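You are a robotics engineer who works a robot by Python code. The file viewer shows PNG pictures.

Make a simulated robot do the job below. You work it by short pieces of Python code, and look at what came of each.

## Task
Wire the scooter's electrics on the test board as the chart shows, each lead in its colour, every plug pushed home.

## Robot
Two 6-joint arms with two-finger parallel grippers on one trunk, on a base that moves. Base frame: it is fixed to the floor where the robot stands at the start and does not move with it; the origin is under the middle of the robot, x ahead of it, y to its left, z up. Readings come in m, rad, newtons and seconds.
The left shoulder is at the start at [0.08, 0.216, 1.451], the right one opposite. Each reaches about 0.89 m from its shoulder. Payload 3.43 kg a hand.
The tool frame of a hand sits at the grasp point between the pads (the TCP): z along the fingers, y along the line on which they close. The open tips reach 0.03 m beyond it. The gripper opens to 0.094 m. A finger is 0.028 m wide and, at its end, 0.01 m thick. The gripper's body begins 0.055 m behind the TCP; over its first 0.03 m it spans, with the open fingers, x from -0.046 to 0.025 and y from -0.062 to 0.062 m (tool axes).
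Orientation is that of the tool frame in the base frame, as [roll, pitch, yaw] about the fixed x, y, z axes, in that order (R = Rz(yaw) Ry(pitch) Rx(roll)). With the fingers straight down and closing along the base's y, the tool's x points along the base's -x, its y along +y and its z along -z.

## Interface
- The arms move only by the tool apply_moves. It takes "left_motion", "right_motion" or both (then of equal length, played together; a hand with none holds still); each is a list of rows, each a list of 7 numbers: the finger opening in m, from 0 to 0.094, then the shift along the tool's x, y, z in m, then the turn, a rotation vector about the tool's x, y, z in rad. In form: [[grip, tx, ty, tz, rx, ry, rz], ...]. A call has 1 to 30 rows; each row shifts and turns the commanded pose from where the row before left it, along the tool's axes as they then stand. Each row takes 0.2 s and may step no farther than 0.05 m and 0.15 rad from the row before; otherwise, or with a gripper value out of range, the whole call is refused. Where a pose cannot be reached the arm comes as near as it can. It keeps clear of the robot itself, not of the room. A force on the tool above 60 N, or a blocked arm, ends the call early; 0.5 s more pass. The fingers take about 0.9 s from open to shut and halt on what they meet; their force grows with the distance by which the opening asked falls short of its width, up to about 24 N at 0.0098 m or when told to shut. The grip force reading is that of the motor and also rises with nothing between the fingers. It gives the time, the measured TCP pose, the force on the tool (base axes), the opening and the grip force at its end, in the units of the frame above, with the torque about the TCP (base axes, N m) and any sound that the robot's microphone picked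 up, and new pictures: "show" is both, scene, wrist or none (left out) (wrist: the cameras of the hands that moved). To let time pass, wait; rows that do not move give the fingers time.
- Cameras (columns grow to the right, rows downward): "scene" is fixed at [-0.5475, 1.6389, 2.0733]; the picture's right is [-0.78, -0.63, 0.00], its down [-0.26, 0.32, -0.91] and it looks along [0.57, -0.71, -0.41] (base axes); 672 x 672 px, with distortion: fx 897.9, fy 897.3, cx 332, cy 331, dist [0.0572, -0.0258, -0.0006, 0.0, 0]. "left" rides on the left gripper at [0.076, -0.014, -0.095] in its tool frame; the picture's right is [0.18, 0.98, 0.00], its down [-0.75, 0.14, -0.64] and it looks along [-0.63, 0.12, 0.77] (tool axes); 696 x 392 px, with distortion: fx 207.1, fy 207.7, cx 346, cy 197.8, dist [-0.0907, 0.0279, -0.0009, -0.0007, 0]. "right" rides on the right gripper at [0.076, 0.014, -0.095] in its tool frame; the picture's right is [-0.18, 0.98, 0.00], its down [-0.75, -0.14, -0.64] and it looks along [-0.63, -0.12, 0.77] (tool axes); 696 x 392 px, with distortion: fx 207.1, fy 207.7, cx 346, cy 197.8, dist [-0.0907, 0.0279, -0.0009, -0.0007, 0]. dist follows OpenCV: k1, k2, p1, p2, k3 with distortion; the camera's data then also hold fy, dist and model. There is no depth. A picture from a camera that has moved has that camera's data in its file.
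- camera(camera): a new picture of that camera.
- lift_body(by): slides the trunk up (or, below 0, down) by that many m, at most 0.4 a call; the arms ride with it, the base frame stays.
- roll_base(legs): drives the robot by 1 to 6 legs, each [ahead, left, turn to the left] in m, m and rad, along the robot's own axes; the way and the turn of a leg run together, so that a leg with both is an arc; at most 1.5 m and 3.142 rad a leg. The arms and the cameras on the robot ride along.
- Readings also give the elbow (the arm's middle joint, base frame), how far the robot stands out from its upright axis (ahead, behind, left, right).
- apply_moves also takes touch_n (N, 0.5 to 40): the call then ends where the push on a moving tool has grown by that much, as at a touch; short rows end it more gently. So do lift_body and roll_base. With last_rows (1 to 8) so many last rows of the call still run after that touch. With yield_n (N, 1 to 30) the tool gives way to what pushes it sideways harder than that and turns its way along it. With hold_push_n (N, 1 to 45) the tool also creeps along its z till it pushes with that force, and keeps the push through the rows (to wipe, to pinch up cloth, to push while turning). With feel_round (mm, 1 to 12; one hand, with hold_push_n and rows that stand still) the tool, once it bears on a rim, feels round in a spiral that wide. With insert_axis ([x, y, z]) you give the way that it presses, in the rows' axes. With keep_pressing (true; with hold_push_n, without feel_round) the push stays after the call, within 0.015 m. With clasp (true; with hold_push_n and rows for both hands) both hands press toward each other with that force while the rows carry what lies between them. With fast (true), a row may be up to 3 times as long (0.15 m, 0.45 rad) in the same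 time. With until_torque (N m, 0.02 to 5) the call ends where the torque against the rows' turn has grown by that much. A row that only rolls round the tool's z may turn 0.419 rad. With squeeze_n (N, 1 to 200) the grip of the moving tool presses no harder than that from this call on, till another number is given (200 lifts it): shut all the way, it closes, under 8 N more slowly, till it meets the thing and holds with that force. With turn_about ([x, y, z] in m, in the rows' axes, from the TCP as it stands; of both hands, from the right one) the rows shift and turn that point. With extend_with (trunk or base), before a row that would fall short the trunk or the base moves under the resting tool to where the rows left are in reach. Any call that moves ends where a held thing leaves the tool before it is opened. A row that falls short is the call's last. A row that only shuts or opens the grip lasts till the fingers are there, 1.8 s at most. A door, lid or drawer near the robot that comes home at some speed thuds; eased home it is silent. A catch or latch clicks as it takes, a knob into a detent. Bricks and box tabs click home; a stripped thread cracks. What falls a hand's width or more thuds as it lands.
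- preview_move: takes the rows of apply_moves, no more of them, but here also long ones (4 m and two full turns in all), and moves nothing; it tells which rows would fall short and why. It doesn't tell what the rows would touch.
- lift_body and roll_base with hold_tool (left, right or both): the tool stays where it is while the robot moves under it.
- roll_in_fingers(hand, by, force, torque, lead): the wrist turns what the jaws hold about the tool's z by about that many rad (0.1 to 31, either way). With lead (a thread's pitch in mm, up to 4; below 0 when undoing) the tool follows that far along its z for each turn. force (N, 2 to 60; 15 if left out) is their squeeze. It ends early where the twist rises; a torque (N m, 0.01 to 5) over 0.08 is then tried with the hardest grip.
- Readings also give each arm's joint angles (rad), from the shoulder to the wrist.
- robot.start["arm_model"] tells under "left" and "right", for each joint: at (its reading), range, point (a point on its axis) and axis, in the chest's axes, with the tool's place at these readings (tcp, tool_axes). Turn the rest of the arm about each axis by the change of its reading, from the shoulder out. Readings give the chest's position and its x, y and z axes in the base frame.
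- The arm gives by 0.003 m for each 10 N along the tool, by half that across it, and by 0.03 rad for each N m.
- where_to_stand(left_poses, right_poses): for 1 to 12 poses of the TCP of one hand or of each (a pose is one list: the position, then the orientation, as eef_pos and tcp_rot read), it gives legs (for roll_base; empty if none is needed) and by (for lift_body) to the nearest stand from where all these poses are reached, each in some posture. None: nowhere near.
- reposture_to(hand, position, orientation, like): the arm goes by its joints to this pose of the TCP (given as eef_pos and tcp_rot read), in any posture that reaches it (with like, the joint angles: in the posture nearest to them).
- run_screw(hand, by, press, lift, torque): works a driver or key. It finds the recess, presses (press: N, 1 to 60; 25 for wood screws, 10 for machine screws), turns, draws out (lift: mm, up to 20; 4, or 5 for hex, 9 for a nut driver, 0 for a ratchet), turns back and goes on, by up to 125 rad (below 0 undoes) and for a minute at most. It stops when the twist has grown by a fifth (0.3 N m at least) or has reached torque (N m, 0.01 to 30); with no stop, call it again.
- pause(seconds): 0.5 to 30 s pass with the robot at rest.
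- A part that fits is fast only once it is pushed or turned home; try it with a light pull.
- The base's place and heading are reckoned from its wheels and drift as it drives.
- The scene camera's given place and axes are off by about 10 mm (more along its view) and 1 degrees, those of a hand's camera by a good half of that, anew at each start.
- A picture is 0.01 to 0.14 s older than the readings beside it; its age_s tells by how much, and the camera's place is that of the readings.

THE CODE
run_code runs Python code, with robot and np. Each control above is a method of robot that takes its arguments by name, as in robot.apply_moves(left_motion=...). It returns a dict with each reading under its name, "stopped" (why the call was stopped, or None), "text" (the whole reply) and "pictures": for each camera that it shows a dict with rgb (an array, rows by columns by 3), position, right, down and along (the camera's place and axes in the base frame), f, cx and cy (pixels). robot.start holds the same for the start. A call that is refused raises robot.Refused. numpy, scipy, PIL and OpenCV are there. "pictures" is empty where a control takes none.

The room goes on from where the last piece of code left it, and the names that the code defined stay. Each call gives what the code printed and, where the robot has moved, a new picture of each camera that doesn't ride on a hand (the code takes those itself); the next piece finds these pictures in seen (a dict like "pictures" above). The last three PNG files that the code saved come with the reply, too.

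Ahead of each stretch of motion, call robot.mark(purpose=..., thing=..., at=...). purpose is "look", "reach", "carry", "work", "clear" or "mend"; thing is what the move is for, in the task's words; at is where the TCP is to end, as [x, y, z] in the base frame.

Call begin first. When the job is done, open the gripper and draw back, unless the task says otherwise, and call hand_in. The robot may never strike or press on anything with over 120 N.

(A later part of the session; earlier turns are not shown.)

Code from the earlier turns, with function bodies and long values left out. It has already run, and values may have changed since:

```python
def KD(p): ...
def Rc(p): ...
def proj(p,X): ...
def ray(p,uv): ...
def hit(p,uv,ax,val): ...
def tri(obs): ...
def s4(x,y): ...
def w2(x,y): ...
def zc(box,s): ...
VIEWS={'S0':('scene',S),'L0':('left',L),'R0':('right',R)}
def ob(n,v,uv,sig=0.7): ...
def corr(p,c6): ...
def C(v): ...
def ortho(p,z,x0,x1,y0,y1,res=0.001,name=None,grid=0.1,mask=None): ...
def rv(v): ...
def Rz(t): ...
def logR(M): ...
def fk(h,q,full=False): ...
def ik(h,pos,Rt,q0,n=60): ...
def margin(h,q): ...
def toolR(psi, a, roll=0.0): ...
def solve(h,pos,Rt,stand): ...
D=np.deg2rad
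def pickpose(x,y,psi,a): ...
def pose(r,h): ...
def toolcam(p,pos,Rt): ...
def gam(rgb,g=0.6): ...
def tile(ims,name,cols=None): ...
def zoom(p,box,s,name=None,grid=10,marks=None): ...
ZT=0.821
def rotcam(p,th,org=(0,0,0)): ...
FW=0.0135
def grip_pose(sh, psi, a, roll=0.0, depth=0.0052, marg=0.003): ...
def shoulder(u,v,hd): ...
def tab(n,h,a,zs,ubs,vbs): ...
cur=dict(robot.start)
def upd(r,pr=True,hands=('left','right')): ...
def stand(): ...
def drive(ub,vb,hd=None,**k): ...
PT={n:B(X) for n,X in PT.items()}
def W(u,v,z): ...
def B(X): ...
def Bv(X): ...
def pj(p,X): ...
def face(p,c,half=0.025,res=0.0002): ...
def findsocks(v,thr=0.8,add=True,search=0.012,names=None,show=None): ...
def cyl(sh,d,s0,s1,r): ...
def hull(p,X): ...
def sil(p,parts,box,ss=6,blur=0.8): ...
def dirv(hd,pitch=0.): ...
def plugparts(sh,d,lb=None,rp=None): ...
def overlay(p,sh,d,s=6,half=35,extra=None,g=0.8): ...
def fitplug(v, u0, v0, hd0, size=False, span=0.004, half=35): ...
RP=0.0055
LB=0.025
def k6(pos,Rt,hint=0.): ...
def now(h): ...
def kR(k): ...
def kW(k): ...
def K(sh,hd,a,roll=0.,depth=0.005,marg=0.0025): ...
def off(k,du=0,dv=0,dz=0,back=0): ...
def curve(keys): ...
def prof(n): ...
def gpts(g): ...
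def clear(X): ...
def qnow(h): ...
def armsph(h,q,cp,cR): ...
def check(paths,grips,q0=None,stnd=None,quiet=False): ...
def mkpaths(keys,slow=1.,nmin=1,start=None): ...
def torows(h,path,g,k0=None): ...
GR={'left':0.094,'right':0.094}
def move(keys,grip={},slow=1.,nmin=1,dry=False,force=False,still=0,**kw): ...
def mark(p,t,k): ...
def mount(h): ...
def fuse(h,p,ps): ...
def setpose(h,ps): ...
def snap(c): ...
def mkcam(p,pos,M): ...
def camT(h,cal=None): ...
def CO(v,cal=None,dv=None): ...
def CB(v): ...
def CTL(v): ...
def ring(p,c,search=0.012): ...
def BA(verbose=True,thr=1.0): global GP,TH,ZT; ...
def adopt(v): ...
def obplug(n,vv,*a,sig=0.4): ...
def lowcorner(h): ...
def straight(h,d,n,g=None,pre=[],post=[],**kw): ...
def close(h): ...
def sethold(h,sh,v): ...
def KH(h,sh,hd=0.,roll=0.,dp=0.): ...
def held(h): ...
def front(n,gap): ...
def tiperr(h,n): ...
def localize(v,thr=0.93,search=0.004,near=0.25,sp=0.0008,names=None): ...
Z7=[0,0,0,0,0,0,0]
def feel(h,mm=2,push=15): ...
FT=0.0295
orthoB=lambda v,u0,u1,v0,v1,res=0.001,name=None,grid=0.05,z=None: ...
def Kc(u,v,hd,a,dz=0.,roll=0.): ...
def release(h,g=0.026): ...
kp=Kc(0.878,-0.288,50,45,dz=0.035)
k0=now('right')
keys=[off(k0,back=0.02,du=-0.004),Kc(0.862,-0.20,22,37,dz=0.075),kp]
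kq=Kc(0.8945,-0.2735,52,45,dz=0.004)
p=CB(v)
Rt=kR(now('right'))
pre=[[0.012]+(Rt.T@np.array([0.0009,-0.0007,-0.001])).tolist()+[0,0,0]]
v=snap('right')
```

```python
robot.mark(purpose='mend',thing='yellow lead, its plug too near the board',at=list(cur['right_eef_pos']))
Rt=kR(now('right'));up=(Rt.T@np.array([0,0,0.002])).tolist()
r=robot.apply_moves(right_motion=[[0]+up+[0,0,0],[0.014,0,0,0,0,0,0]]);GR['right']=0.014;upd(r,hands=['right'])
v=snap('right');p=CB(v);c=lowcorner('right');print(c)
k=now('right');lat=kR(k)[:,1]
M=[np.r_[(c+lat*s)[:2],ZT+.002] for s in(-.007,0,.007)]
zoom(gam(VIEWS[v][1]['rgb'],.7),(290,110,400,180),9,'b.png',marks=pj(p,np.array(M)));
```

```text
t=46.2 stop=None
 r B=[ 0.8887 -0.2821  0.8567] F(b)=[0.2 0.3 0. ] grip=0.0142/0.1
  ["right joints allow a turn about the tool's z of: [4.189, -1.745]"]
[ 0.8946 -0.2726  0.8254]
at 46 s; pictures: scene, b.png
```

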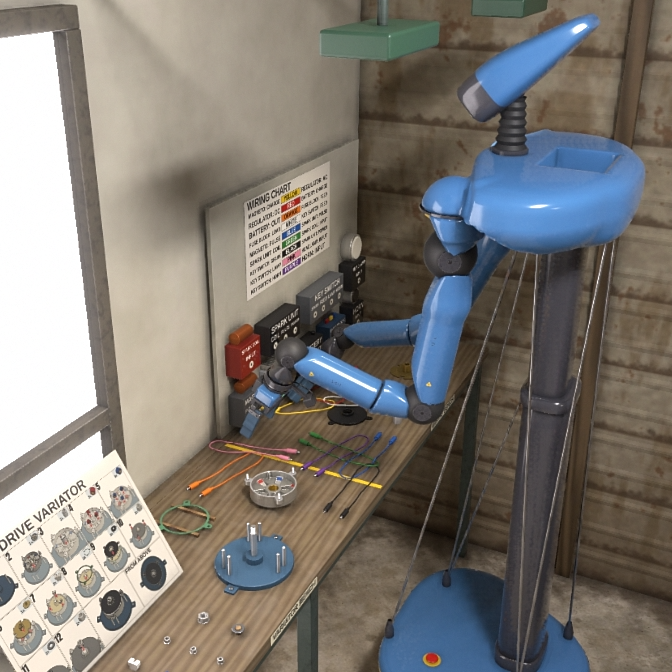

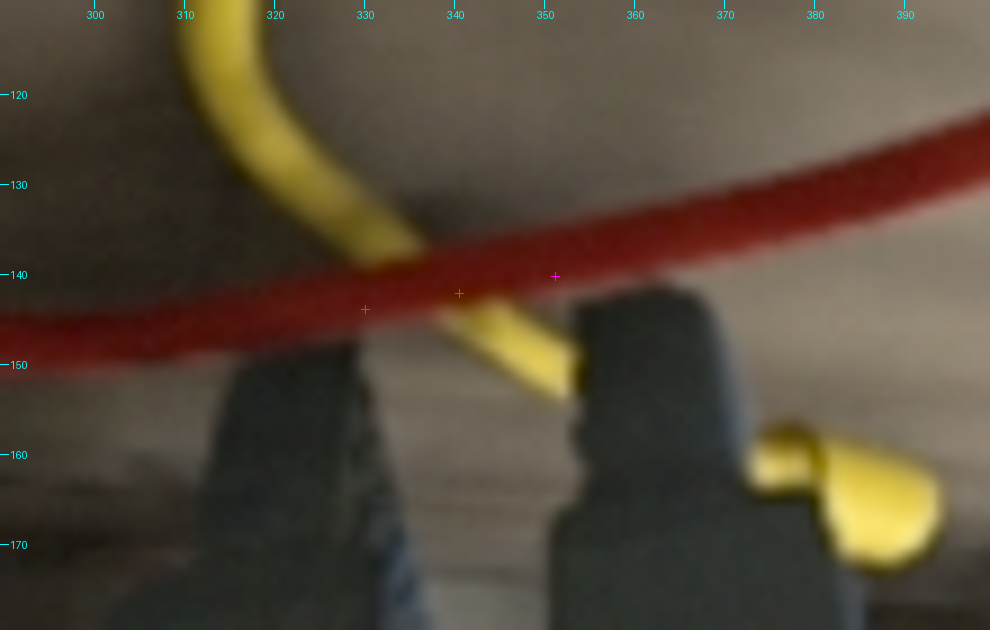

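```python
r=straight('right',[0,0,-0.0065],8,touch_n=3);c=lowcorner('right');print(c,r['right_wrist_torque'])
if c[2]<0.8235: close('right')
v=snap('right');print(lowcorner('right'));zoom(gam(VIEWS[v][1]['rgb'],.7),(270,90,420,210),5,'b.png');
```

```text
t=48.9 stop=stopped in row 8 (right hand): the force on the tool changed by as much as was asked; the commanded pose now lies on the row's line, as far along as the tool got
 r B=[ 0.8884 -0.2825  0.8502] F(b)=[-0.6  0.3  1.7] grip=0.0142/0.1
  ["right joints allow a turn about the tool's z of: [4.189, -1.745]", "stopped in row 8 (right hand): the force on the tool changed by as much as was asked; the commanded pose now lies on the row's line, as far along as the tool got"]
[ 0.8954 -0.2736  0.8198] [0.04, -0.02, 0.03]
t=49.7 stop=None
 r B=[ 0.8881 -0.2826  0.8502] F(b)=[-1.4 -0.5  1.7] grip=0.0022/24.2
  ["right joints allow a turn about the tool's z of: [4.189, -1.745]"]
[ 0.8945 -0.2741  0.8202]
at 50 s; pictures: scene, b.png
```

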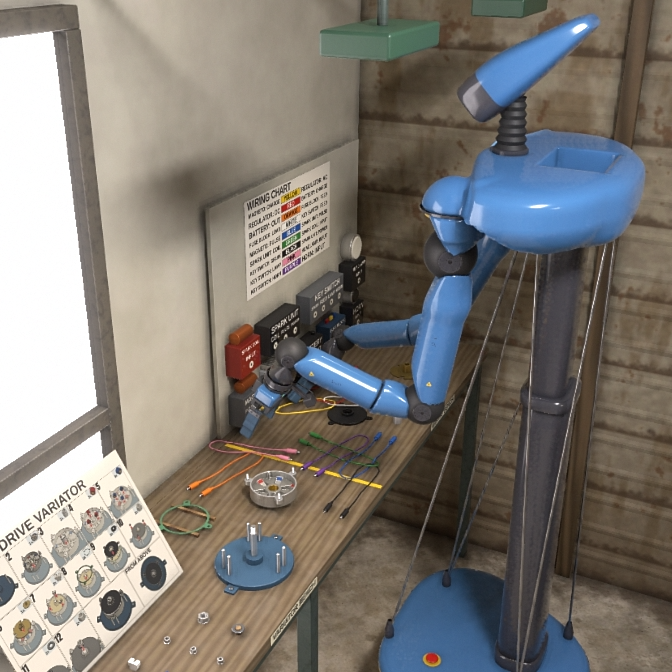

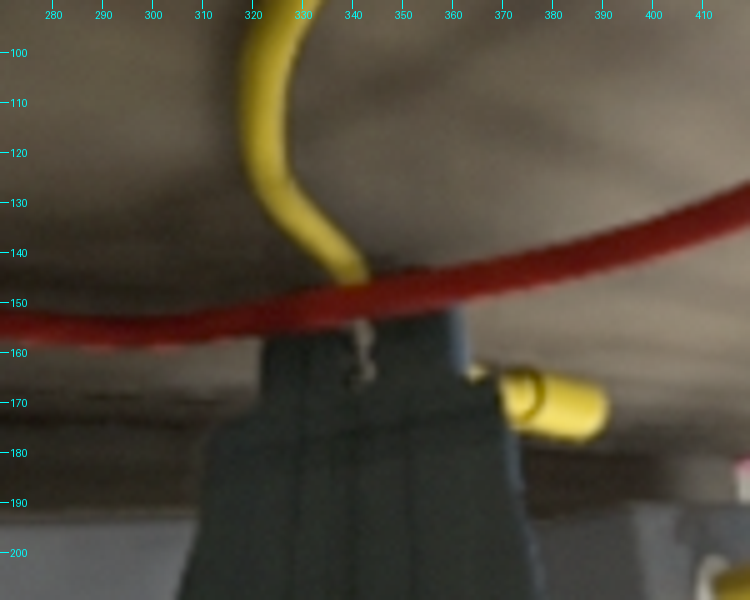

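```python
k1=Kc(0.885,-0.272,51,44,dz=0.005);k2=Kc(0.823,-0.262,35,36,dz=0.004)
mark('mend','yellow lead, its plug too near the board',k2)
move({'right':[k1,Kc(0.85,-0.265,42,39,dz=0.008),k2]},slow=2.2)
v=snap('right');localize(v)
zoom(gam(VIEWS[v][1]['rgb'],.8),(150,20,550,260),3,'b.png',grid=20);vl=snap('left');orthoB(vl,0.74,0.95,-0.38,-0.1,0.0004,'a.png',grid=0.02,z=ZT+RP);
```

```text
right rows 8 ikerr 0.0000 margin 1.03 dq 0.12 q [-0.23  0.05  1.42  0.29 -0.9  -0.5 ] {('fing', 'table'): (0.0033, 0), ('fing', 'lowbox'): (0.0112, 0), ('body', 'lowbox'): (0.0122, 0)}
 arms apart 0.311
t=51.7 stop=None
 r B=[ 0.8187 -0.2662  0.8581] F(b)=[-0.6 -0.4 -0.2] grip=0.0022/24.1
  ["right joints allow a turn about the tool's z of: [3.491, -2.443]"]
  err mm [ 1.  -0.5  1.1] deg [-0.11  0.04  0.12]
R30 mag_pulse [-1.7  0.5] 0.93; reg_dc [-0.5  0.1] 0.98; bat_charge [-0.1 -0.1] 0.97
  local [-0.8  0.4 -0. ] cost 0.9
at 52 s; pictures: scene, b.png, a.png
```

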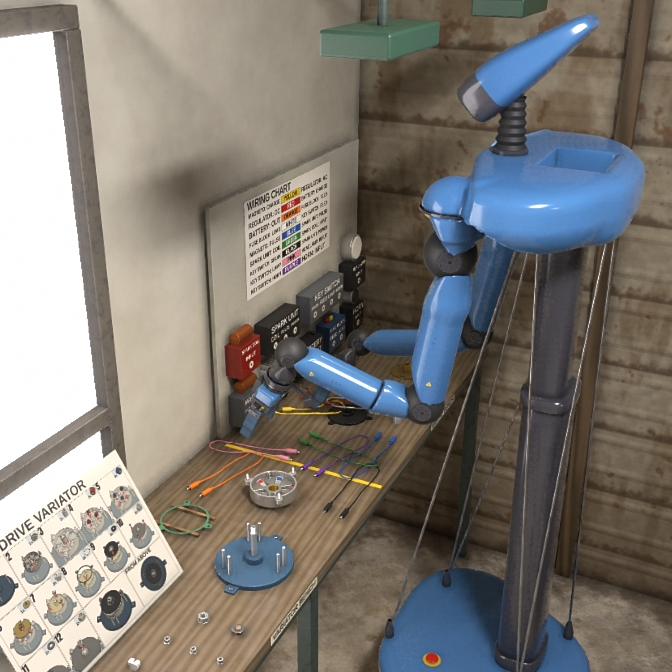

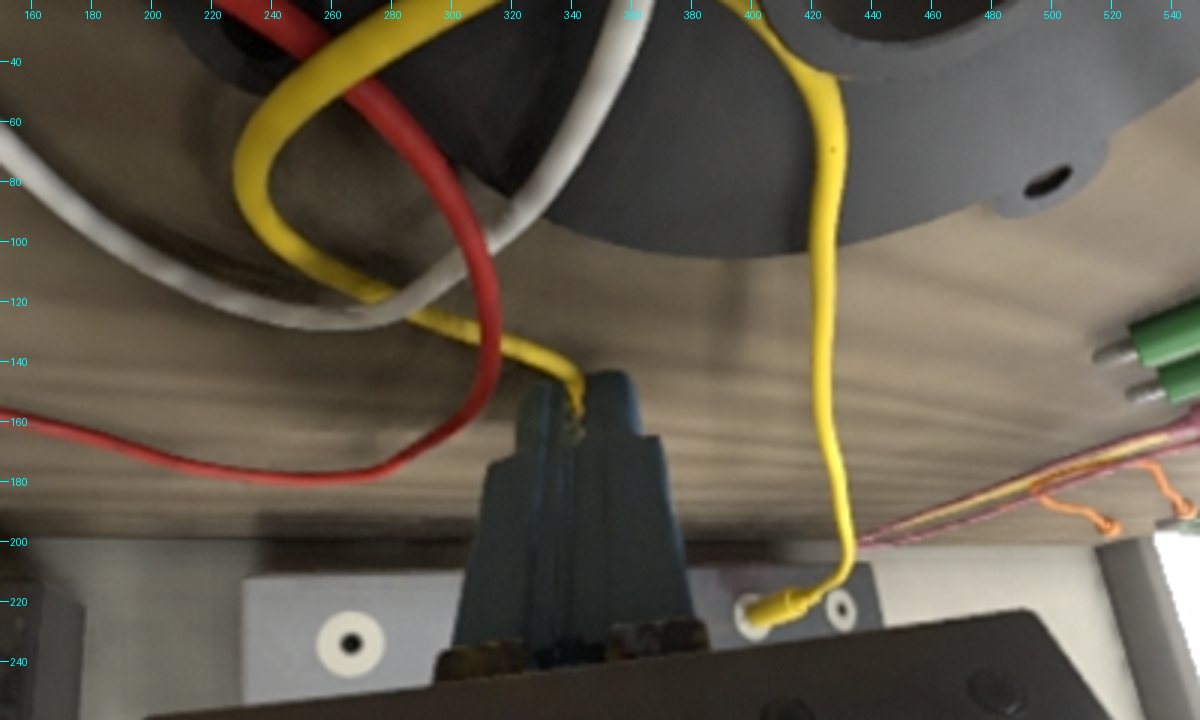

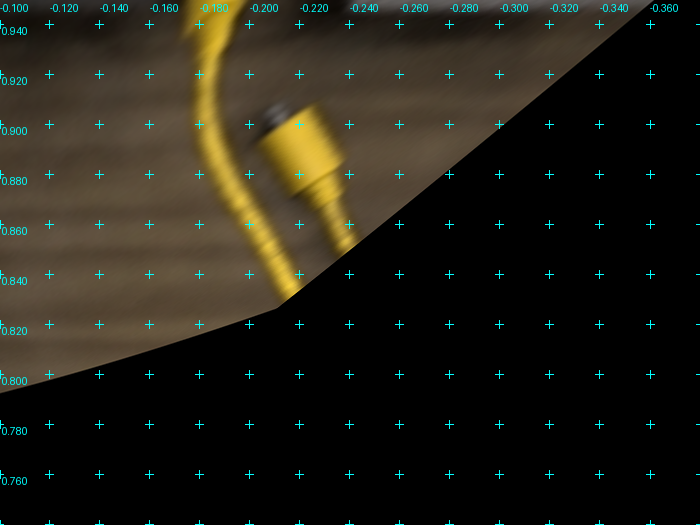

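```python
sh,hd,im=fitplug(vl,0.889,-0.221,35)
kg=K(sh,np.degrees(hd),30);kp=off(kg,dz=0.014,back=0.012)
release('right',0.024)
mark('reach','yellow lead plug',kp)
move({'right':[off(now('right'),du=.012,dv=.008,dz=.017),kp]},slow=1.5,nmin=4)
v=snap('right');localize(v);vl=snap('left')
sh2,hd2,im2=fitplug(vl,0.889,-0.221,35);sh,hd,im=fitplug(v,*(sh2-dirv(hd2)*LB/2)[:2],np.degrees(hd2),span=.002,half=52)
tile([im,im2],'a.png');
```

```text
L31 centre [ 0.8898 -0.2208] hd 28.8 sh [ 0.9008 -0.2148  0.8267] cost 0.020 []
t=52.7 stop=None
 r B=[ 0.819  -0.2662  0.8578] F(b)=[0.8 0.4 0.8] grip=0.0240/0.1
  ["right joints allow a turn about the tool's z of: [3.491, -2.443]"]
right rows 4 ikerr 0.0000 margin 1.00 dq 0.13 q [-0.32  0.25  1.27  0.11 -1.01 -0.22] {}
 arms apart 0.285
t=54.0 stop=None
 r B=[ 0.8697 -0.2297  0.8782] F(b)=[ 0.5  0.2 -0.4] grip=0.0240/0.1
  ["right joints allow a turn about the tool's z of: [3.142, -2.793]"]
  err mm [-0.4  1.9 -0.2] deg [ 0.1   0.14 -0.33]
R32 mag_pulse [ 0.9 -0.5] 0.95; reg_dc [ 0.7 -0.7] 0.96
  local [ 0.2 -0.7  0.6] cost 0.7
L33 centre [ 0.8949 -0.2155] hd 46.8 sh [ 0.9034 -0.2064  0.8267] cost 0.258 []
R32 centre [ 0.8957 -0.2154] hd 49.1 sh [ 0.9039 -0.2059  0.8267] cost 0.128 []
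at 54 s; pictures: scene, a.png
```

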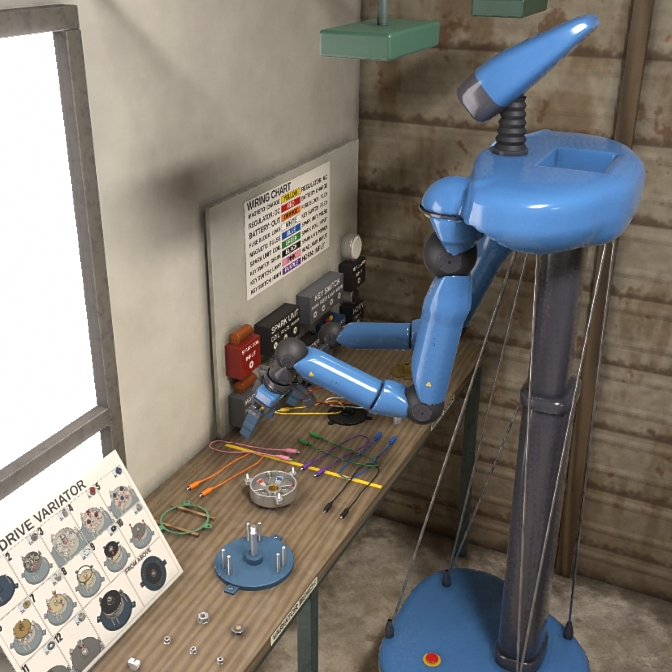

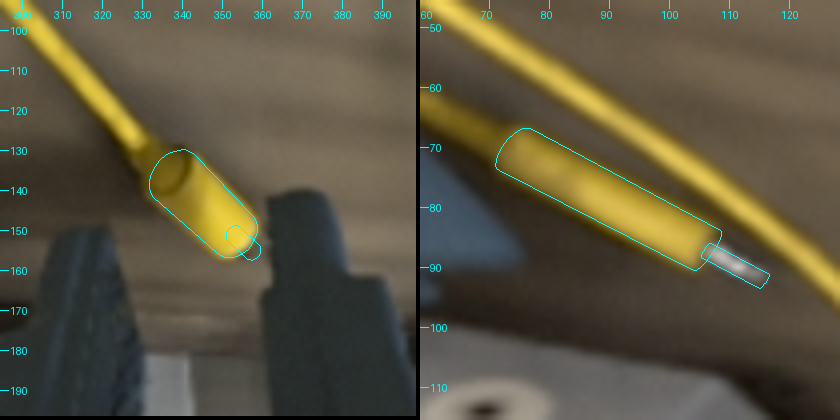

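```python
shY=(sh+sh2)/2;hdY=48.
def descend(h,sh,hd,a,g=None,marg=0.0025,roll=0.,via=True):
    kg=K(sh,hd,a,roll,marg=marg);g=g or GR[h]
    move({h:([off(kg,dz=.011,back=.002)] if via else [])+[off(kg,dz=.002)]},{h:g},slow=1.5,nmin=3)
    e=kg[:3]-now(h)[:3]
    r=straight(h,[0,0,-0.0055],7,touch_n=2.5);v=snap(h);print(' low corner',lowcorner(h));return v
robot.mark(purpose='reach',thing='yellow lead plug',at=W(*K(shY,48,40)[:3]).tolist())
v=descend('right',shY,hdY,40,0.021)
localize(v);vl=snap('left')
sh,hd,im=fitplug(v,*(shY-dirv(D(hdY))*LB/2)[:2],hdY,span=.001,half=42);tile([im,overlay(CB(vl),shY,dirv(D(hdY)))],'a.png');
```

```text
right rows 7 ikerr 0.0000 margin 1.02 dq 0.14 q [-0.21  0.29  1.07  0.54 -0.84 -0.89] {('fing', 'lowbox'): (0.0071, 6), ('fing', 'table'): (0.0025, 6), ('body', 'lowbox'): (0.0113, 6)}
 arms apart 0.286
t=55.8 stop=None
 r B=[ 0.883  -0.2301  0.8541] F(b)=[ 0.7 -1.2 -0.6] grip=0.0211/0.1
  ["right joints allow a turn about the tool's z of: [3.84, -2.094]"]
  err mm [ 0.7 -0.4 -0.9] deg [-0.03 -0.29  0.33]
t=57.5 stop=stopped in row 6 (right hand): the force on the tool changed by as much as was asked; the commanded pose now lies on the row's line, as far along as the tool got
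 r B=[ 0.8831 -0.2295  0.8524] F(b)=[0.3 0.6 1. ] grip=0.0211/0.1
  ["right joints allow a turn about the tool's z of: [3.84, -2.094]", "stopped in row 6 (right hand): the force on the tool changed by as much as was asked; the commanded pose now lies on the row's line, as far along as the tool got"]
 low corner [ 0.8882 -0.2234  0.8208]
R34 
  no rings
R34 centre [ 0.8898 -0.2222] hd 48.9 sh [ 0.898  -0.2128  0.8267] cost 0.237 []
at 57 s; pictures: scene, a.png
```

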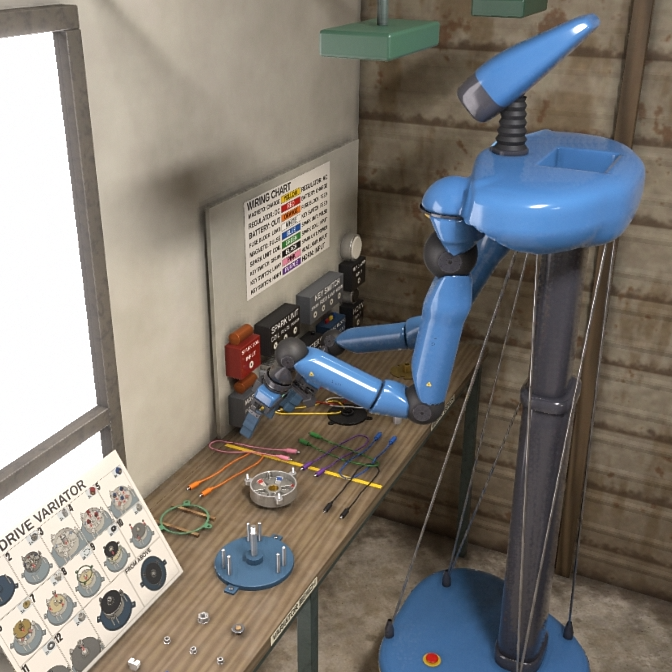

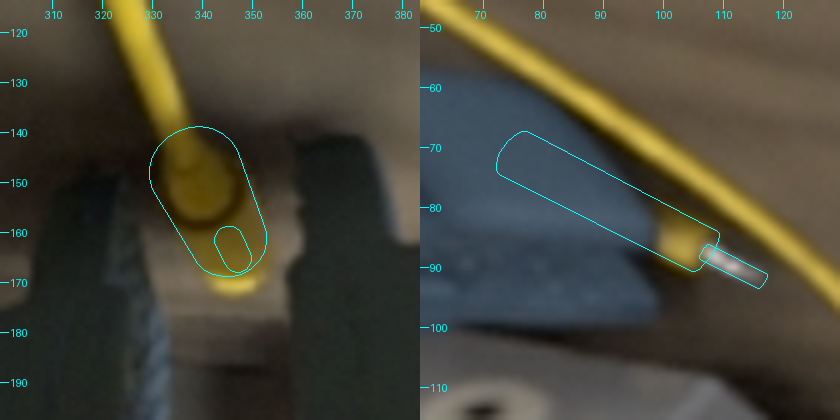

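```python
close('right');v=snap('right');vl=snap('left')
sethold('right',shY,v)
ims=[overlay(CB(v),*held('right'),g=.6),overlay(CB(vl),*held('right'),g=.6)]
assert 0.009<cur['right_grip_width']<0.012
kI=KH('right',front('reg_ac',0.008));s0=held('right')[0]
mark('carry','yellow lead plug to REGULATOR: AC',kI)
move({'right':[KH('right',s0+[-0.003,0,0.014],45),KH('right',[0.893,-0.228,0.863],15),kI]},slow=1.3,still=1)
v=snap('right');localize(v);e=tiperr('right','reg_ac');vl=snap('left')
ims+=[overlay(CB(v),*held('right'),g=.6,extra=[pj(CB(v),PT['reg_ac'])]),overlay(CB(vl),*held('right'),g=.6,extra=[pj(CB(vl),PT['reg_ac'])])]
tile(ims,'a.png');
```

```text
t=58.2 stop=None
 r B=[ 0.8833 -0.2298  0.8524] F(b)=[ 0.4 -0.9  2.1] grip=0.0107/24.1
  ["right joints allow a turn about the tool's z of: [3.84, -2.094]"]
shoulder in tool [-0.0081  0.0004  0.0398] tilt [39.6737  0.2746]
 front corner behind shoulder by 0.0024
right rows 10 ikerr 0.0000 margin 1.10 dq 0.18 q [-0.43  0.19  1.34 -0.34 -0.91  0.55] {('fing', 'table'): (0.0121, 0), ('fing', 'lowbox'): (0.0133, 0)}
 arms apart 0.256
t=60.7 stop=None
 r B=[ 0.8761 -0.2424  0.8942] F(b)=[ 0.4 -0.2  0.2] grip=0.0107/24.1
  ["right joints allow a turn about the tool's z of: [2.443, -3.491]"]
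  err mm [0.7 0.4 0.3] deg [0.35 0.2  0.11]
R38 coil_in [-0.5  0.7] 0.94; mag_pulse [ 0.3 -0.1] 0.96; reg_dc [-0.1 -0.3] 0.97; bat_charge [-0.3 -0.3] 0.96; bat_out [-0.3 -0.3] 0.96; fuse_feed [ 0.3 -0.3] 0.96
  local [ 0.2  0.3 -0. ] cost 3.1
  pin tip minus socket (mm) [-8.4  0.9 -0.4] dir [1.    0.005 0.005]
at 61 s; pictures: scene, a.png
```

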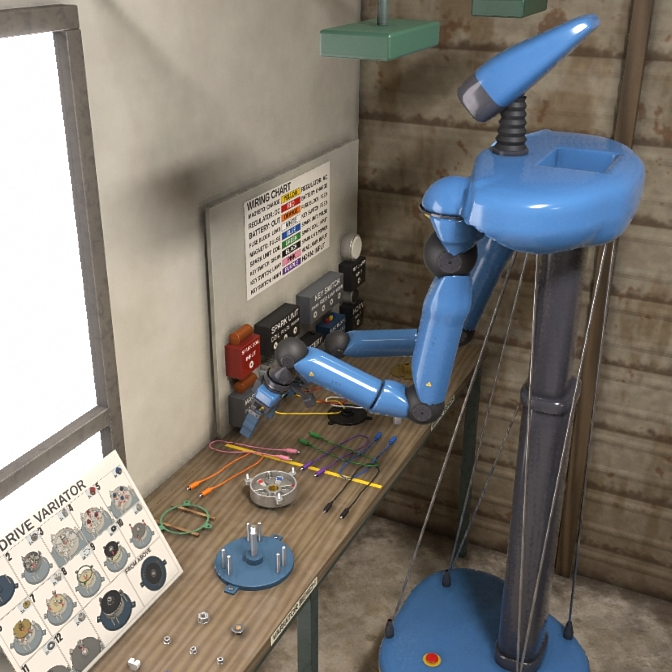

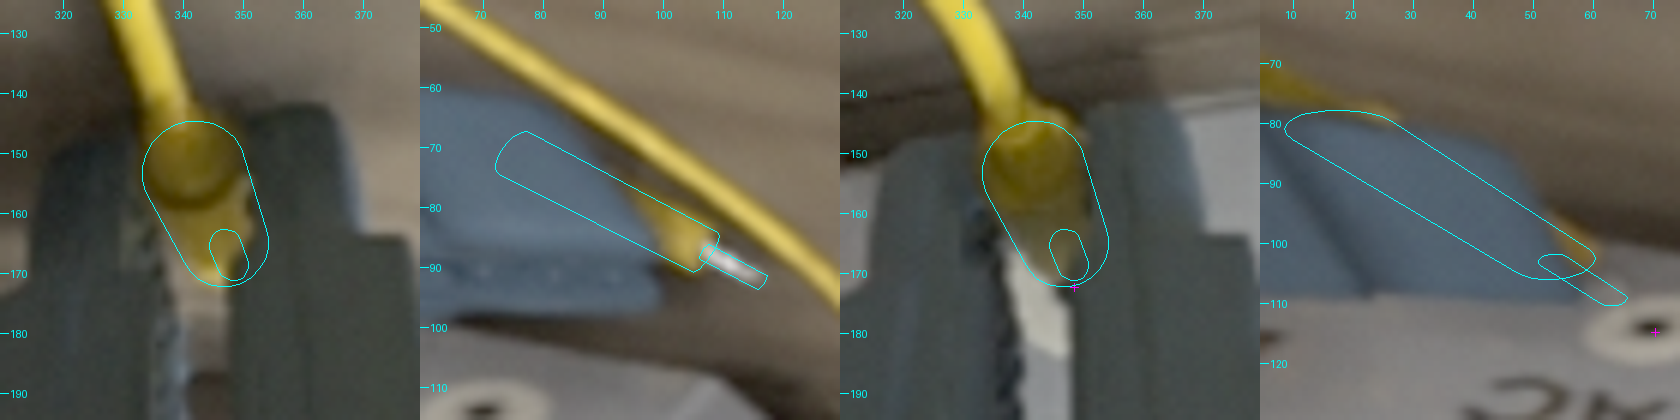

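```python
ex=np.array([1.,0,0])
tile([overlay(CB(vv),PT['mag_charge'],ex,s=9,half=23,g=.7) for vv in(v,vl,'R32','R25')]+[zoom(gam(VIEWS[vv][1]['rgb'],.7),np.r_[pj(CB(vv),PT['mag_charge']-ex*.01).astype(int)-23,pj(CB(vv),PT['mag_charge']-ex*.01).astype(int)+23],9) for vv in(v,vl,'R32','R25')],'a.png',4);
```

```text
at 61 s; pictures: a.png
```

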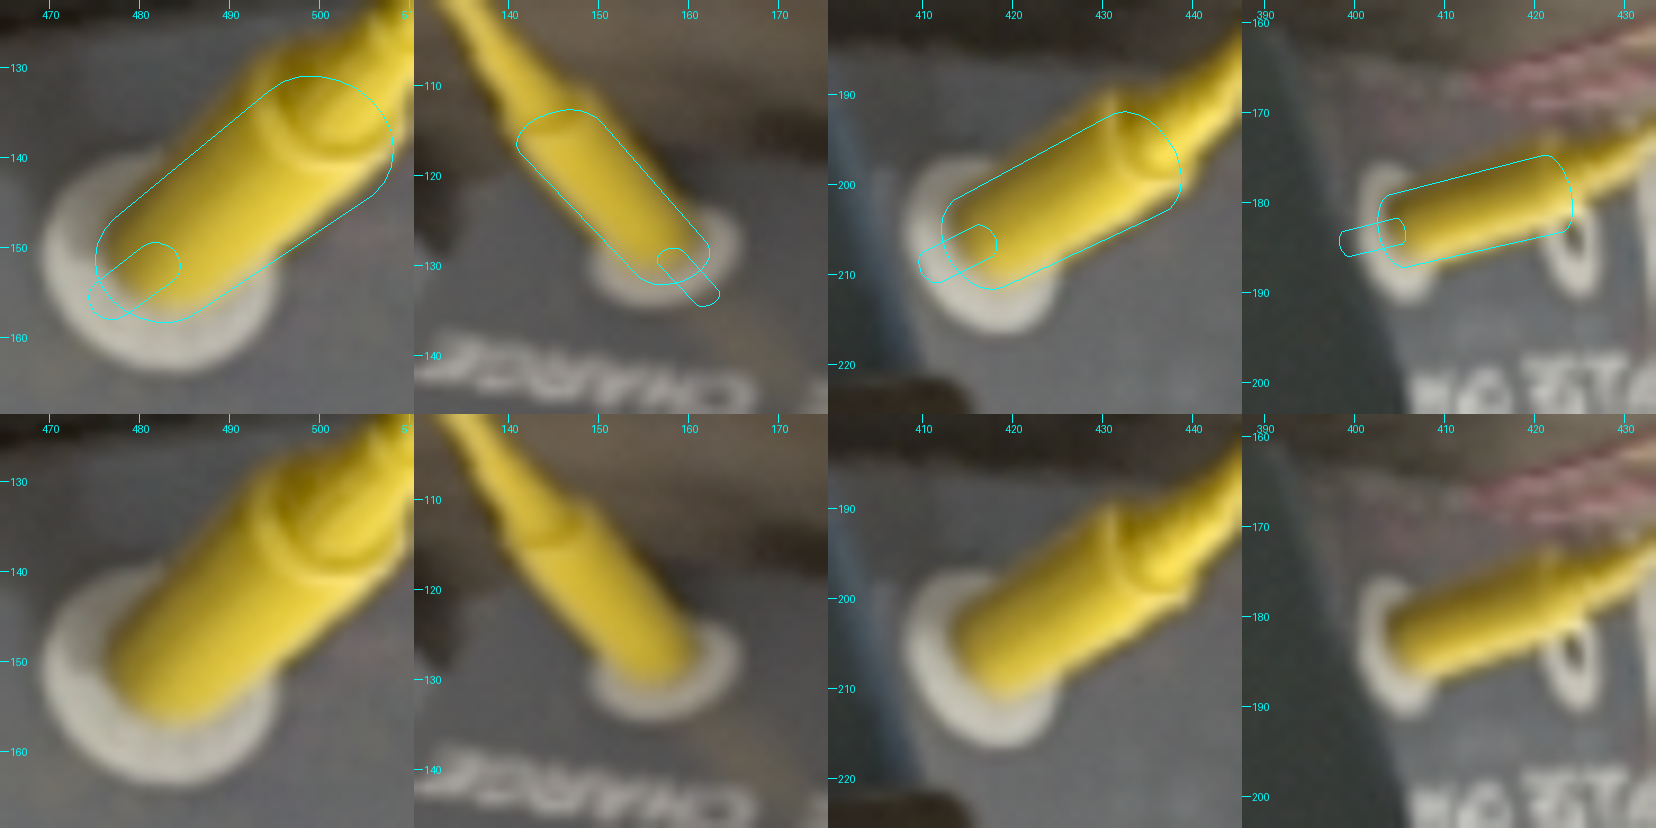

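```python
def feed(h,n,dz=0.001,dv=0.,to=0.0085,tn=7):
    e=tiperr(h,n);Rt=kR(now(h));g=GR[h]
    d1=np.array([max(-0.003-e[0],0),dv-e[1],dz-e[2]]);n2=int(np.ceil((to+0.003)/0.0015))
    pre=[[g]+(Rt.T@(d1*w)).tolist()+[0,0,0] for w in(.6,.4)]
    r=straight(h,[to-e[0]-d1[0],0,0],n2,pre=pre,touch_n=tn)
    v=snap(h);localize(v);return r,v,tiperr(h,n)
mark('work','yellow lead plug into REGULATOR: AC',KH('right',PT['reg_ac']))
r,v,e=feed('right','reg_ac');vl=snap('left')
tile([overlay(CB(x),*held('right'),g=.6,extra=[pj(CB(x),PT['reg_ac'])]) for x in(v,vl)],'a.png');
```

```text
pin tip minus socket (mm) [-8.4  0.9 -0.4] dir [1.    0.005 0.005]
t=64.0 stop=stopped in row 10 (right hand): the force on the tool changed by as much as was asked; the commanded pose now lies on the row's line, as far along as the tool got
 r B=[ 0.8875 -0.2442  0.8949] F(b)=[-0.7  2.  -0.8] grip=0.0107/24.2
  ["right joints allow a turn about the tool's z of: [2.443, -3.491]", "stopped in row 10 (right hand): the force on the tool changed by as much as was asked; the commanded pose now lies on the row's line, as far along as the tool got"]
R40 mag_pulse [-0.7 -0.5] 0.97; reg_dc [-0.1 -0.5] 0.97; bat_charge [ 0.1 -0.3] 0.97; bat_out [ 0.1 -0.1] 0.96
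  local [-0.4  0.3  0.6] cost 0.5
  pin tip minus socket (mm) [ 3.3 -0.2  1.3] dir [ 1.     0.006 -0.005]
at 65 s; pictures: scene, a.png
```

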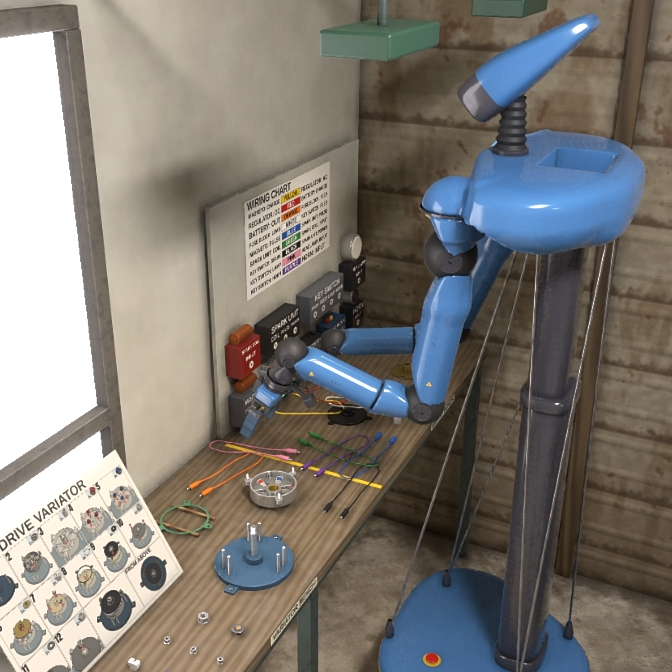

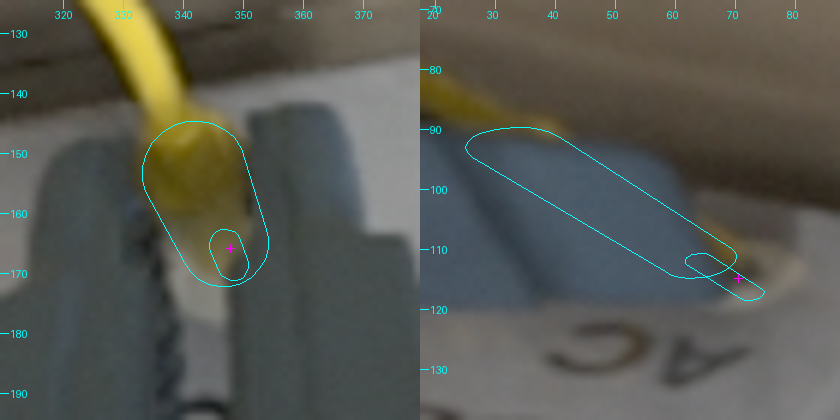

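```python
r=straight('right',[0.013,0.0008,-0.0005],9,touch_n=16)
v=snap('right');localize(v);e=tiperr('right','reg_ac');vl=snap('left')
tile([overlay(CB(x),*held('right'),g=.6,extra=[pj(CB(x),PT['reg_ac'])]) for x in(v,vl)],'a.png');
```

```text
t=68.9 stop=None
 r B=[ 0.8932 -0.2431  0.8938] F(b)=[-15.7   1.8   3.4] grip=0.0107/24.2
  ["right joints allow a turn about the tool's z of: [2.443, -3.491]", 'heard: snap']
R42 mag_pulse [-0.3 -0.5] 0.96; reg_dc [ 0.1 -0.7] 0.97; bat_charge [ 0.5 -0.9] 0.97; bat_out [ 0.7 -0.7] 0.97
  local [-0.3  0.   0.8] cost 0.8
  pin tip minus socket (mm) [ 9.   0.2 -0.1] dir [ 1.     0.005 -0.013]
at 70 s; pictures: scene, a.png
```

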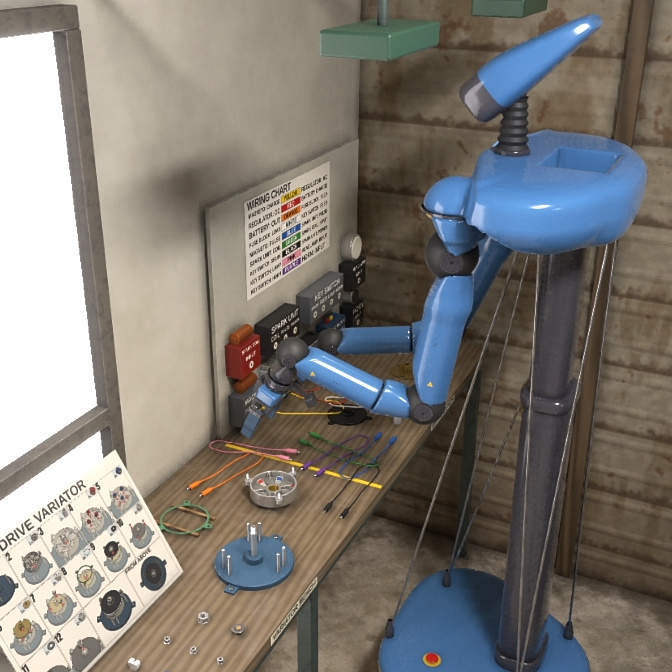

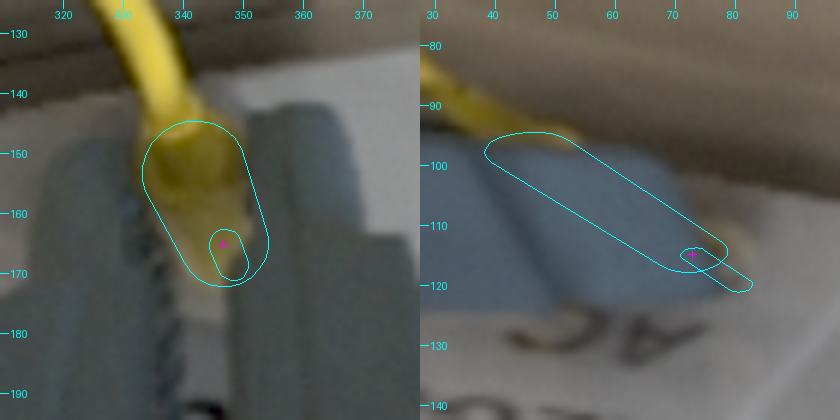

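```python
def pull(h,n,N=4.5):
    F=Bv(cur[h+'_contact_force']);d=np.array([(F[0]-N)/2150,F[1]/4000*.7,F[2]/4000*.3])
    r=straight(h,d,3,post=[Z7]*2);v=snap(h);localize(v);e=tiperr(h,n)
    ok=Bv(r[h+'_contact_force'])[0]>2.5 and e[0]>0.0072;print('  HOLDS' if ok else '  NOT SURE');return ok
pull('right','reg_ac')
vs=snap('scene');zoom(gam(VIEWS[vs][1]['rgb'],.8),(270,340,440,440),8,'a.png');
```

```text
t=71.6 stop=None
 r B=[ 0.8928 -0.2431  0.8937] F(b)=[ 2.8  1.7 -1.6] grip=0.0107/23.4
  ["right joints allow a turn about the tool's z of: [2.443, -3.491]"]
R44 mag_pulse [ 0.5 -0.5] 0.96; reg_dc [ 0.1 -0.7] 0.96; bat_charge [-0.1 -0.9] 0.96; bat_out [-0.1 -0.7] 0.96
  local [ 0.3 -0.2  0.6] cost 0.5
  pin tip minus socket (mm) [8.9 0.1 0.4] dir [1.    0.005 0.002]
  HOLDS
at 72 s; pictures: scene, a.png
```

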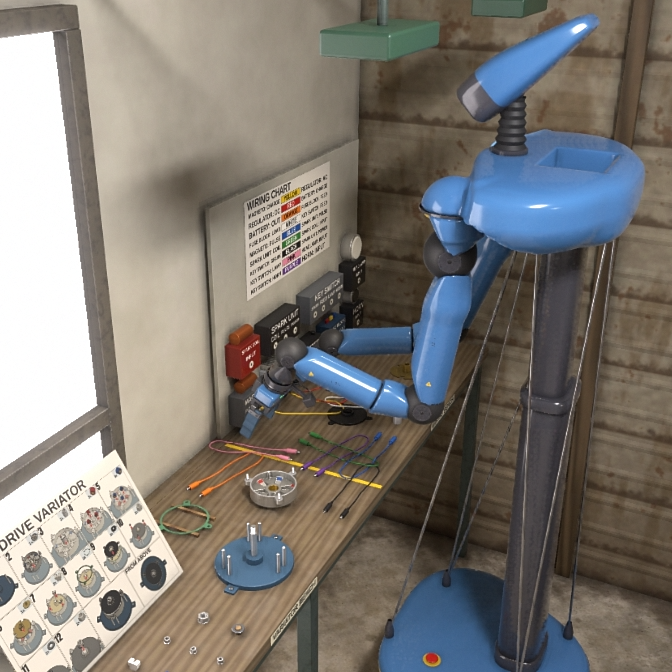

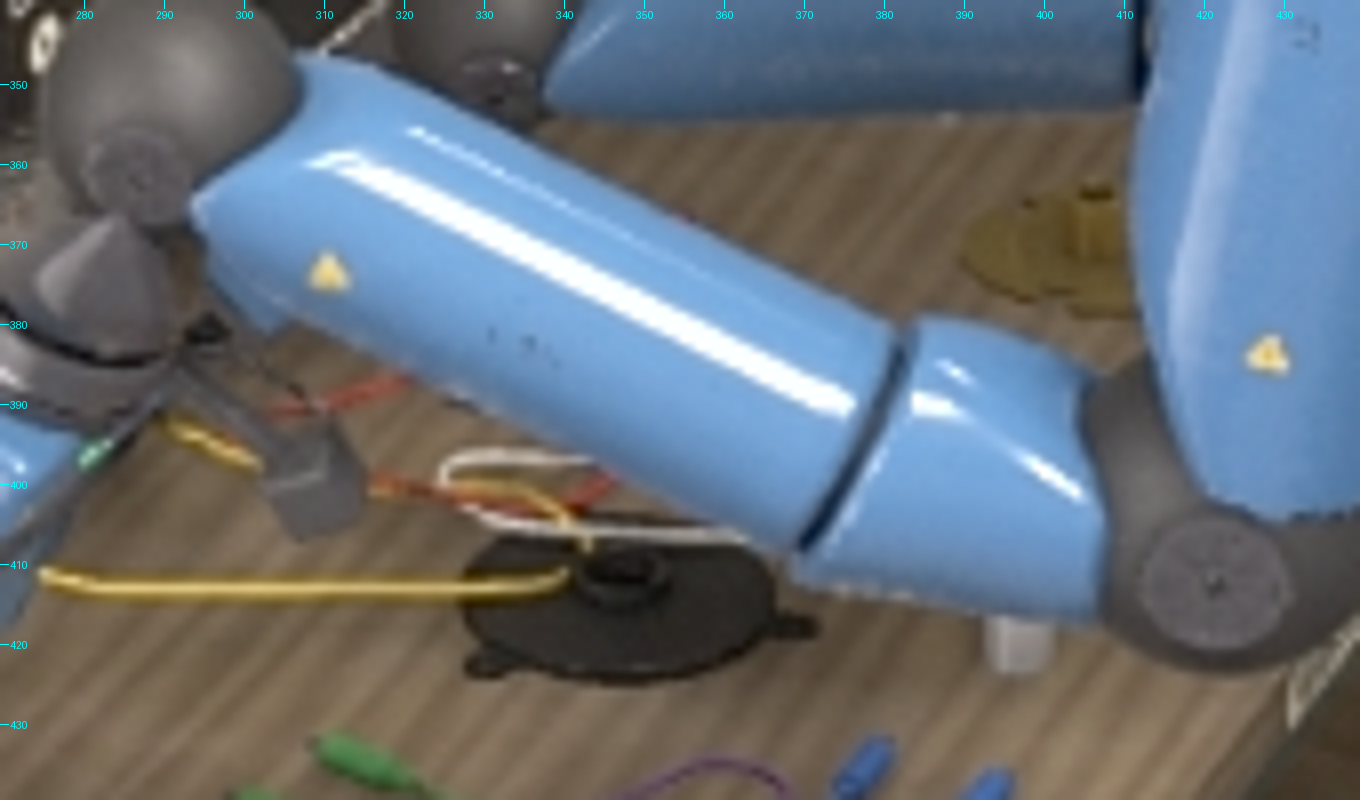

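```python
k0=now('right');kp=Kc(0.78,-0.385,-92,30,dz=0.06)
keys=[off(k0,back=0.025,du=-0.004),Kc(0.835,-0.30,-35,35,dz=0.095),kp]
move({'right':keys},{'right':0.03},dry=True)
mark('clear','yellow lead plug',keys[0]);release('right',0.028)
mark('reach','red lead plug',kp)
move({'right':keys},still=1)
v=snap('right');localize(v,near=0.4)
zoom(gam(VIEWS[v][1]['rgb'],.8),(0,0,696,280),2,'b.png',grid=50);orthoB(v,0.6,0.95,-0.65,-0.25,0.0005,'a.png',grid=0.05,z=ZT+RP);
```

```text
right rows 15 ikerr 0.0000 margin 0.21 dq 0.14 q [-0.32  0.25  1.38 -0.5  -1.79  1.85] {('fing', 'lowbox'): (0.0148, 0)}
 arms apart 0.243
t=72.3 stop=None
 r B=[ 0.8908 -0.2419  0.8937] F(b)=[ 0.3 -0.3 -0.1] grip=0.0278/0.1
  ["right joints allow a turn about the tool's z of: [2.443, -3.491]"]
right rows 15 ikerr 0.0000 margin 0.22 dq 0.14 q [-0.32  0.25  1.38 -0.5  -1.79  1.85] {}
 arms apart 0.243
t=75.8 stop=None
 r B=[ 0.7809 -0.3816  0.9151] F(b)=[-0.5  0.  -0.1] grip=0.0278/0.2
  ["right joints allow a turn about the tool's z of: [1.047, -4.712]"]
  err mm [0.8 0.3 1.6] deg [-0.11  0.48 -0.08]
R46 ks_spark [0.3 0.3] 0.95; bat_charge [0.9 0.5] 0.97; bat_out [0.9 0.7] 0.96
  local [-0.2 -0.4 -0.1] cost 1.2
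at 76 s; pictures: scene, b.png, a.png
```

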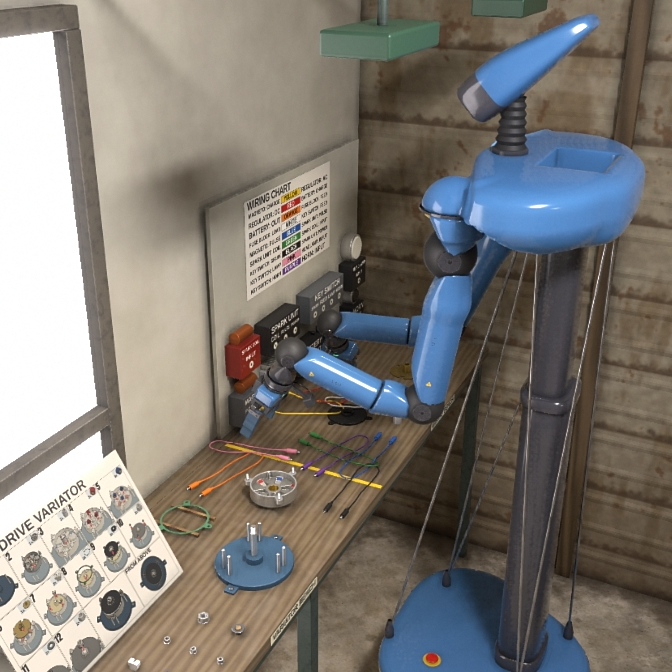

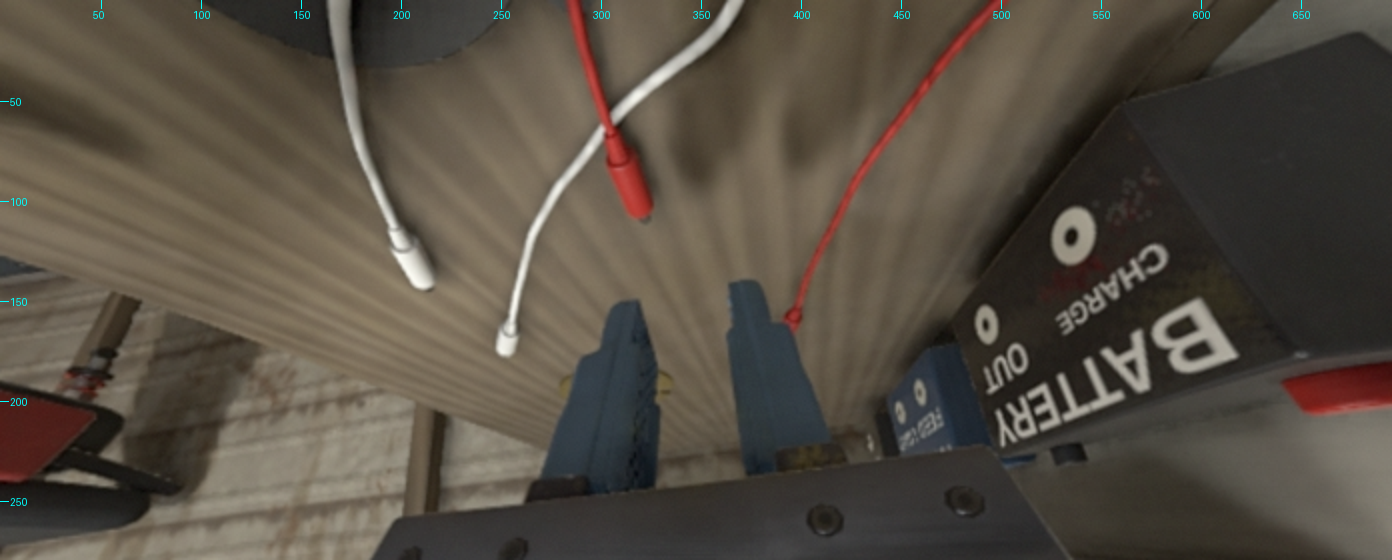

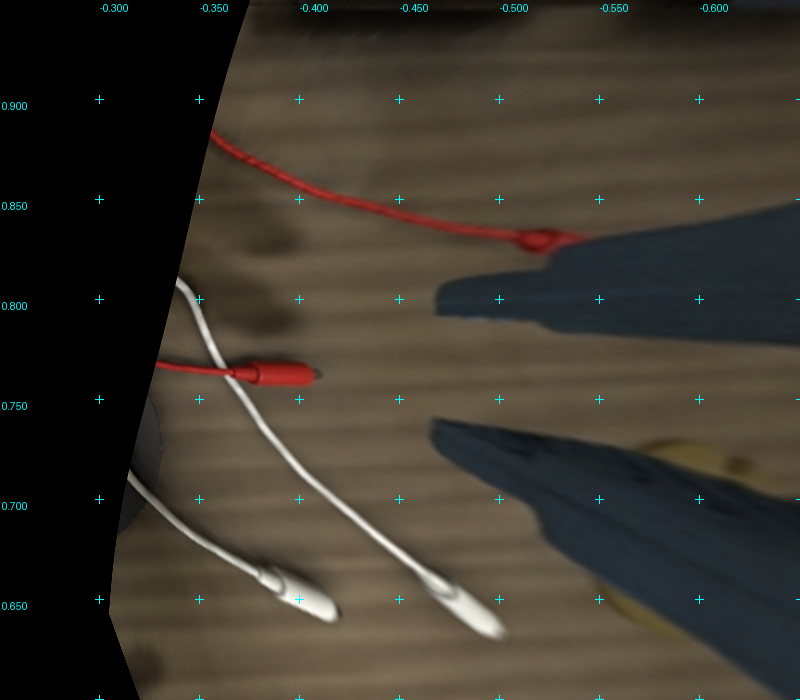

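```python
shR,hdR,im=fitplug(v,0.762,-0.391,-91);hdR=np.degrees(hdR);im.save('a.png')
fitplug(v,0.653,-0.403,-120);fitplug(v,0.645,-0.485,-130)
kg=K(shR,hdR,30,depth=.0055);d=dirv(D(hdR))
mark('reach','red lead plug',kg)
move({'right':[off(kg,*(d*0.012+[0,0,0.018])),off(kg,*(d*0.013+[0,0,0.003]))]},{'right':0.021},slow=1.5,nmin=4)
v=snap('right');localize(v);print(lowcorner('right'))
sh,hd,im2=fitplug(v,*(shR-d*LB/2)[:2],hdR,span=.001,half=52);tile([im,im2],'a.png');
```

```text
R46 centre [ 0.763  -0.3893] hd -92.2 sh [ 0.7625 -0.4018  0.8267] cost 0.043 []
R46 centre [ 0.6519 -0.4009] hd -117.0 sh [ 0.6462 -0.412   0.8267] cost 0.132 []
R46 centre [ 0.65  -0.478] hd -129.6 sh [ 0.642  -0.4876  0.8267] cost 0.078 []
right rows 4 ikerr 0.0000 margin 0.23 dq 0.06 q [-0.32  0.22  1.24 -0.49 -1.65  1.94] {('fing', 'table'): (0.003, 3)}
 arms apart 0.293
t=77.1 stop=None
 r B=[ 0.7631 -0.3861  0.857 ] F(b)=[ 0.2 -1.2 -0.2] grip=0.0215/0.0
  ["right joints allow a turn about the tool's z of: [1.047, -4.887]"]
  err mm [-0.  -0.2  0.5] deg [ 0.01 -0.15  0.03]
R47 bat_charge [ 0.5 -0.3] 0.97; bat_out [ 0.7 -0.1] 0.96
  local [-0.2 -0.2  0.3] cost 0.3
[ 0.763  -0.3893  0.8243]
R47 centre [ 0.7637 -0.3886] hd -91.9 sh [ 0.7633 -0.4011  0.8267] cost 0.062 []
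at 77 s; pictures: scene, a.png
```

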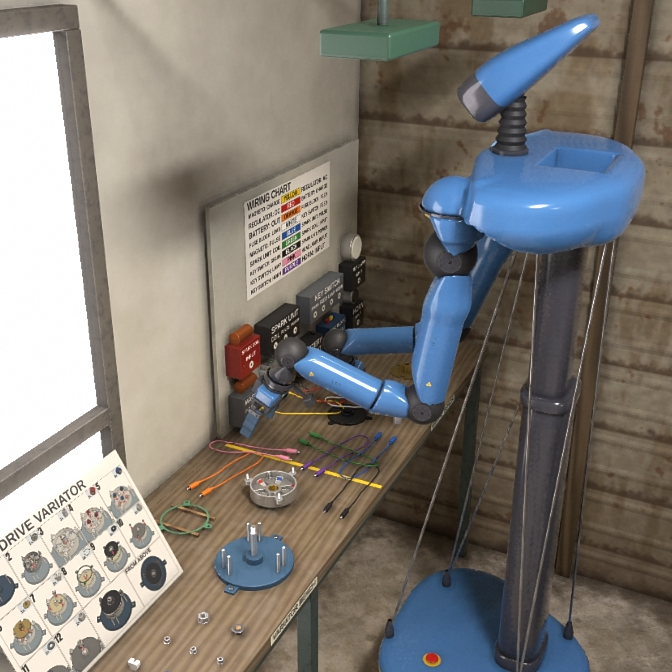

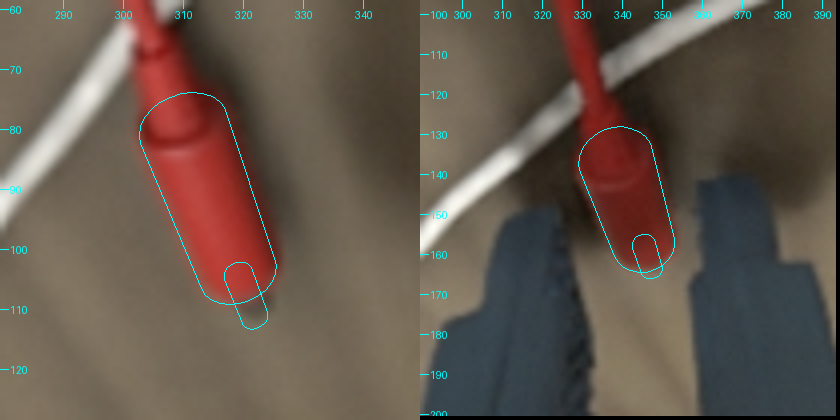

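```python
shR=(shR+sh)/2;kg=K(shR,hdR,30,depth=.0055);Rt=kR(now('right'));dd=kg[:3]-now('right')[:3];dd[2]=0
post=[[0.021]+(Rt.T@x).tolist()+[0,0,0] for x in(dd*.3+[0,0,.0005],dd*.45,dd*.25)]
r=straight('right',[0,0,-0.006],6,post=post,touch_n=2.5,last_rows=3)
v=snap('right');localize(v);print(lowcorner('right'))
sh,hd,im2=fitplug(v,*(shR-d*LB/2)[:2],hdR,span=.001,half=52);tile([overlay(CB(v),shR,d,half=52,s=4,g=.6),im2],'a.png');
```

```text
t=79.7 stop=None
 r B=[ 0.7639 -0.3714  0.8533] F(b)=[1.3 0.4 0.1] grip=0.0215/0.1
  ["right joints allow a turn about the tool's z of: [1.047, -4.887]", 'a touch in row 6; it went on from row 7']
R48 bat_charge [ 0.7 -0.1] 0.97; bat_out [0.7 0.1] 0.96
  local [-0.2 -0.4  0.1] cost 0.3
[ 0.7633 -0.3755  0.821 ]
R48 centre [ 0.7631 -0.3876] hd -92.0 sh [ 0.7626 -0.4001  0.8267] cost 0.104 []
at 80 s; pictures: scene, a.png
```

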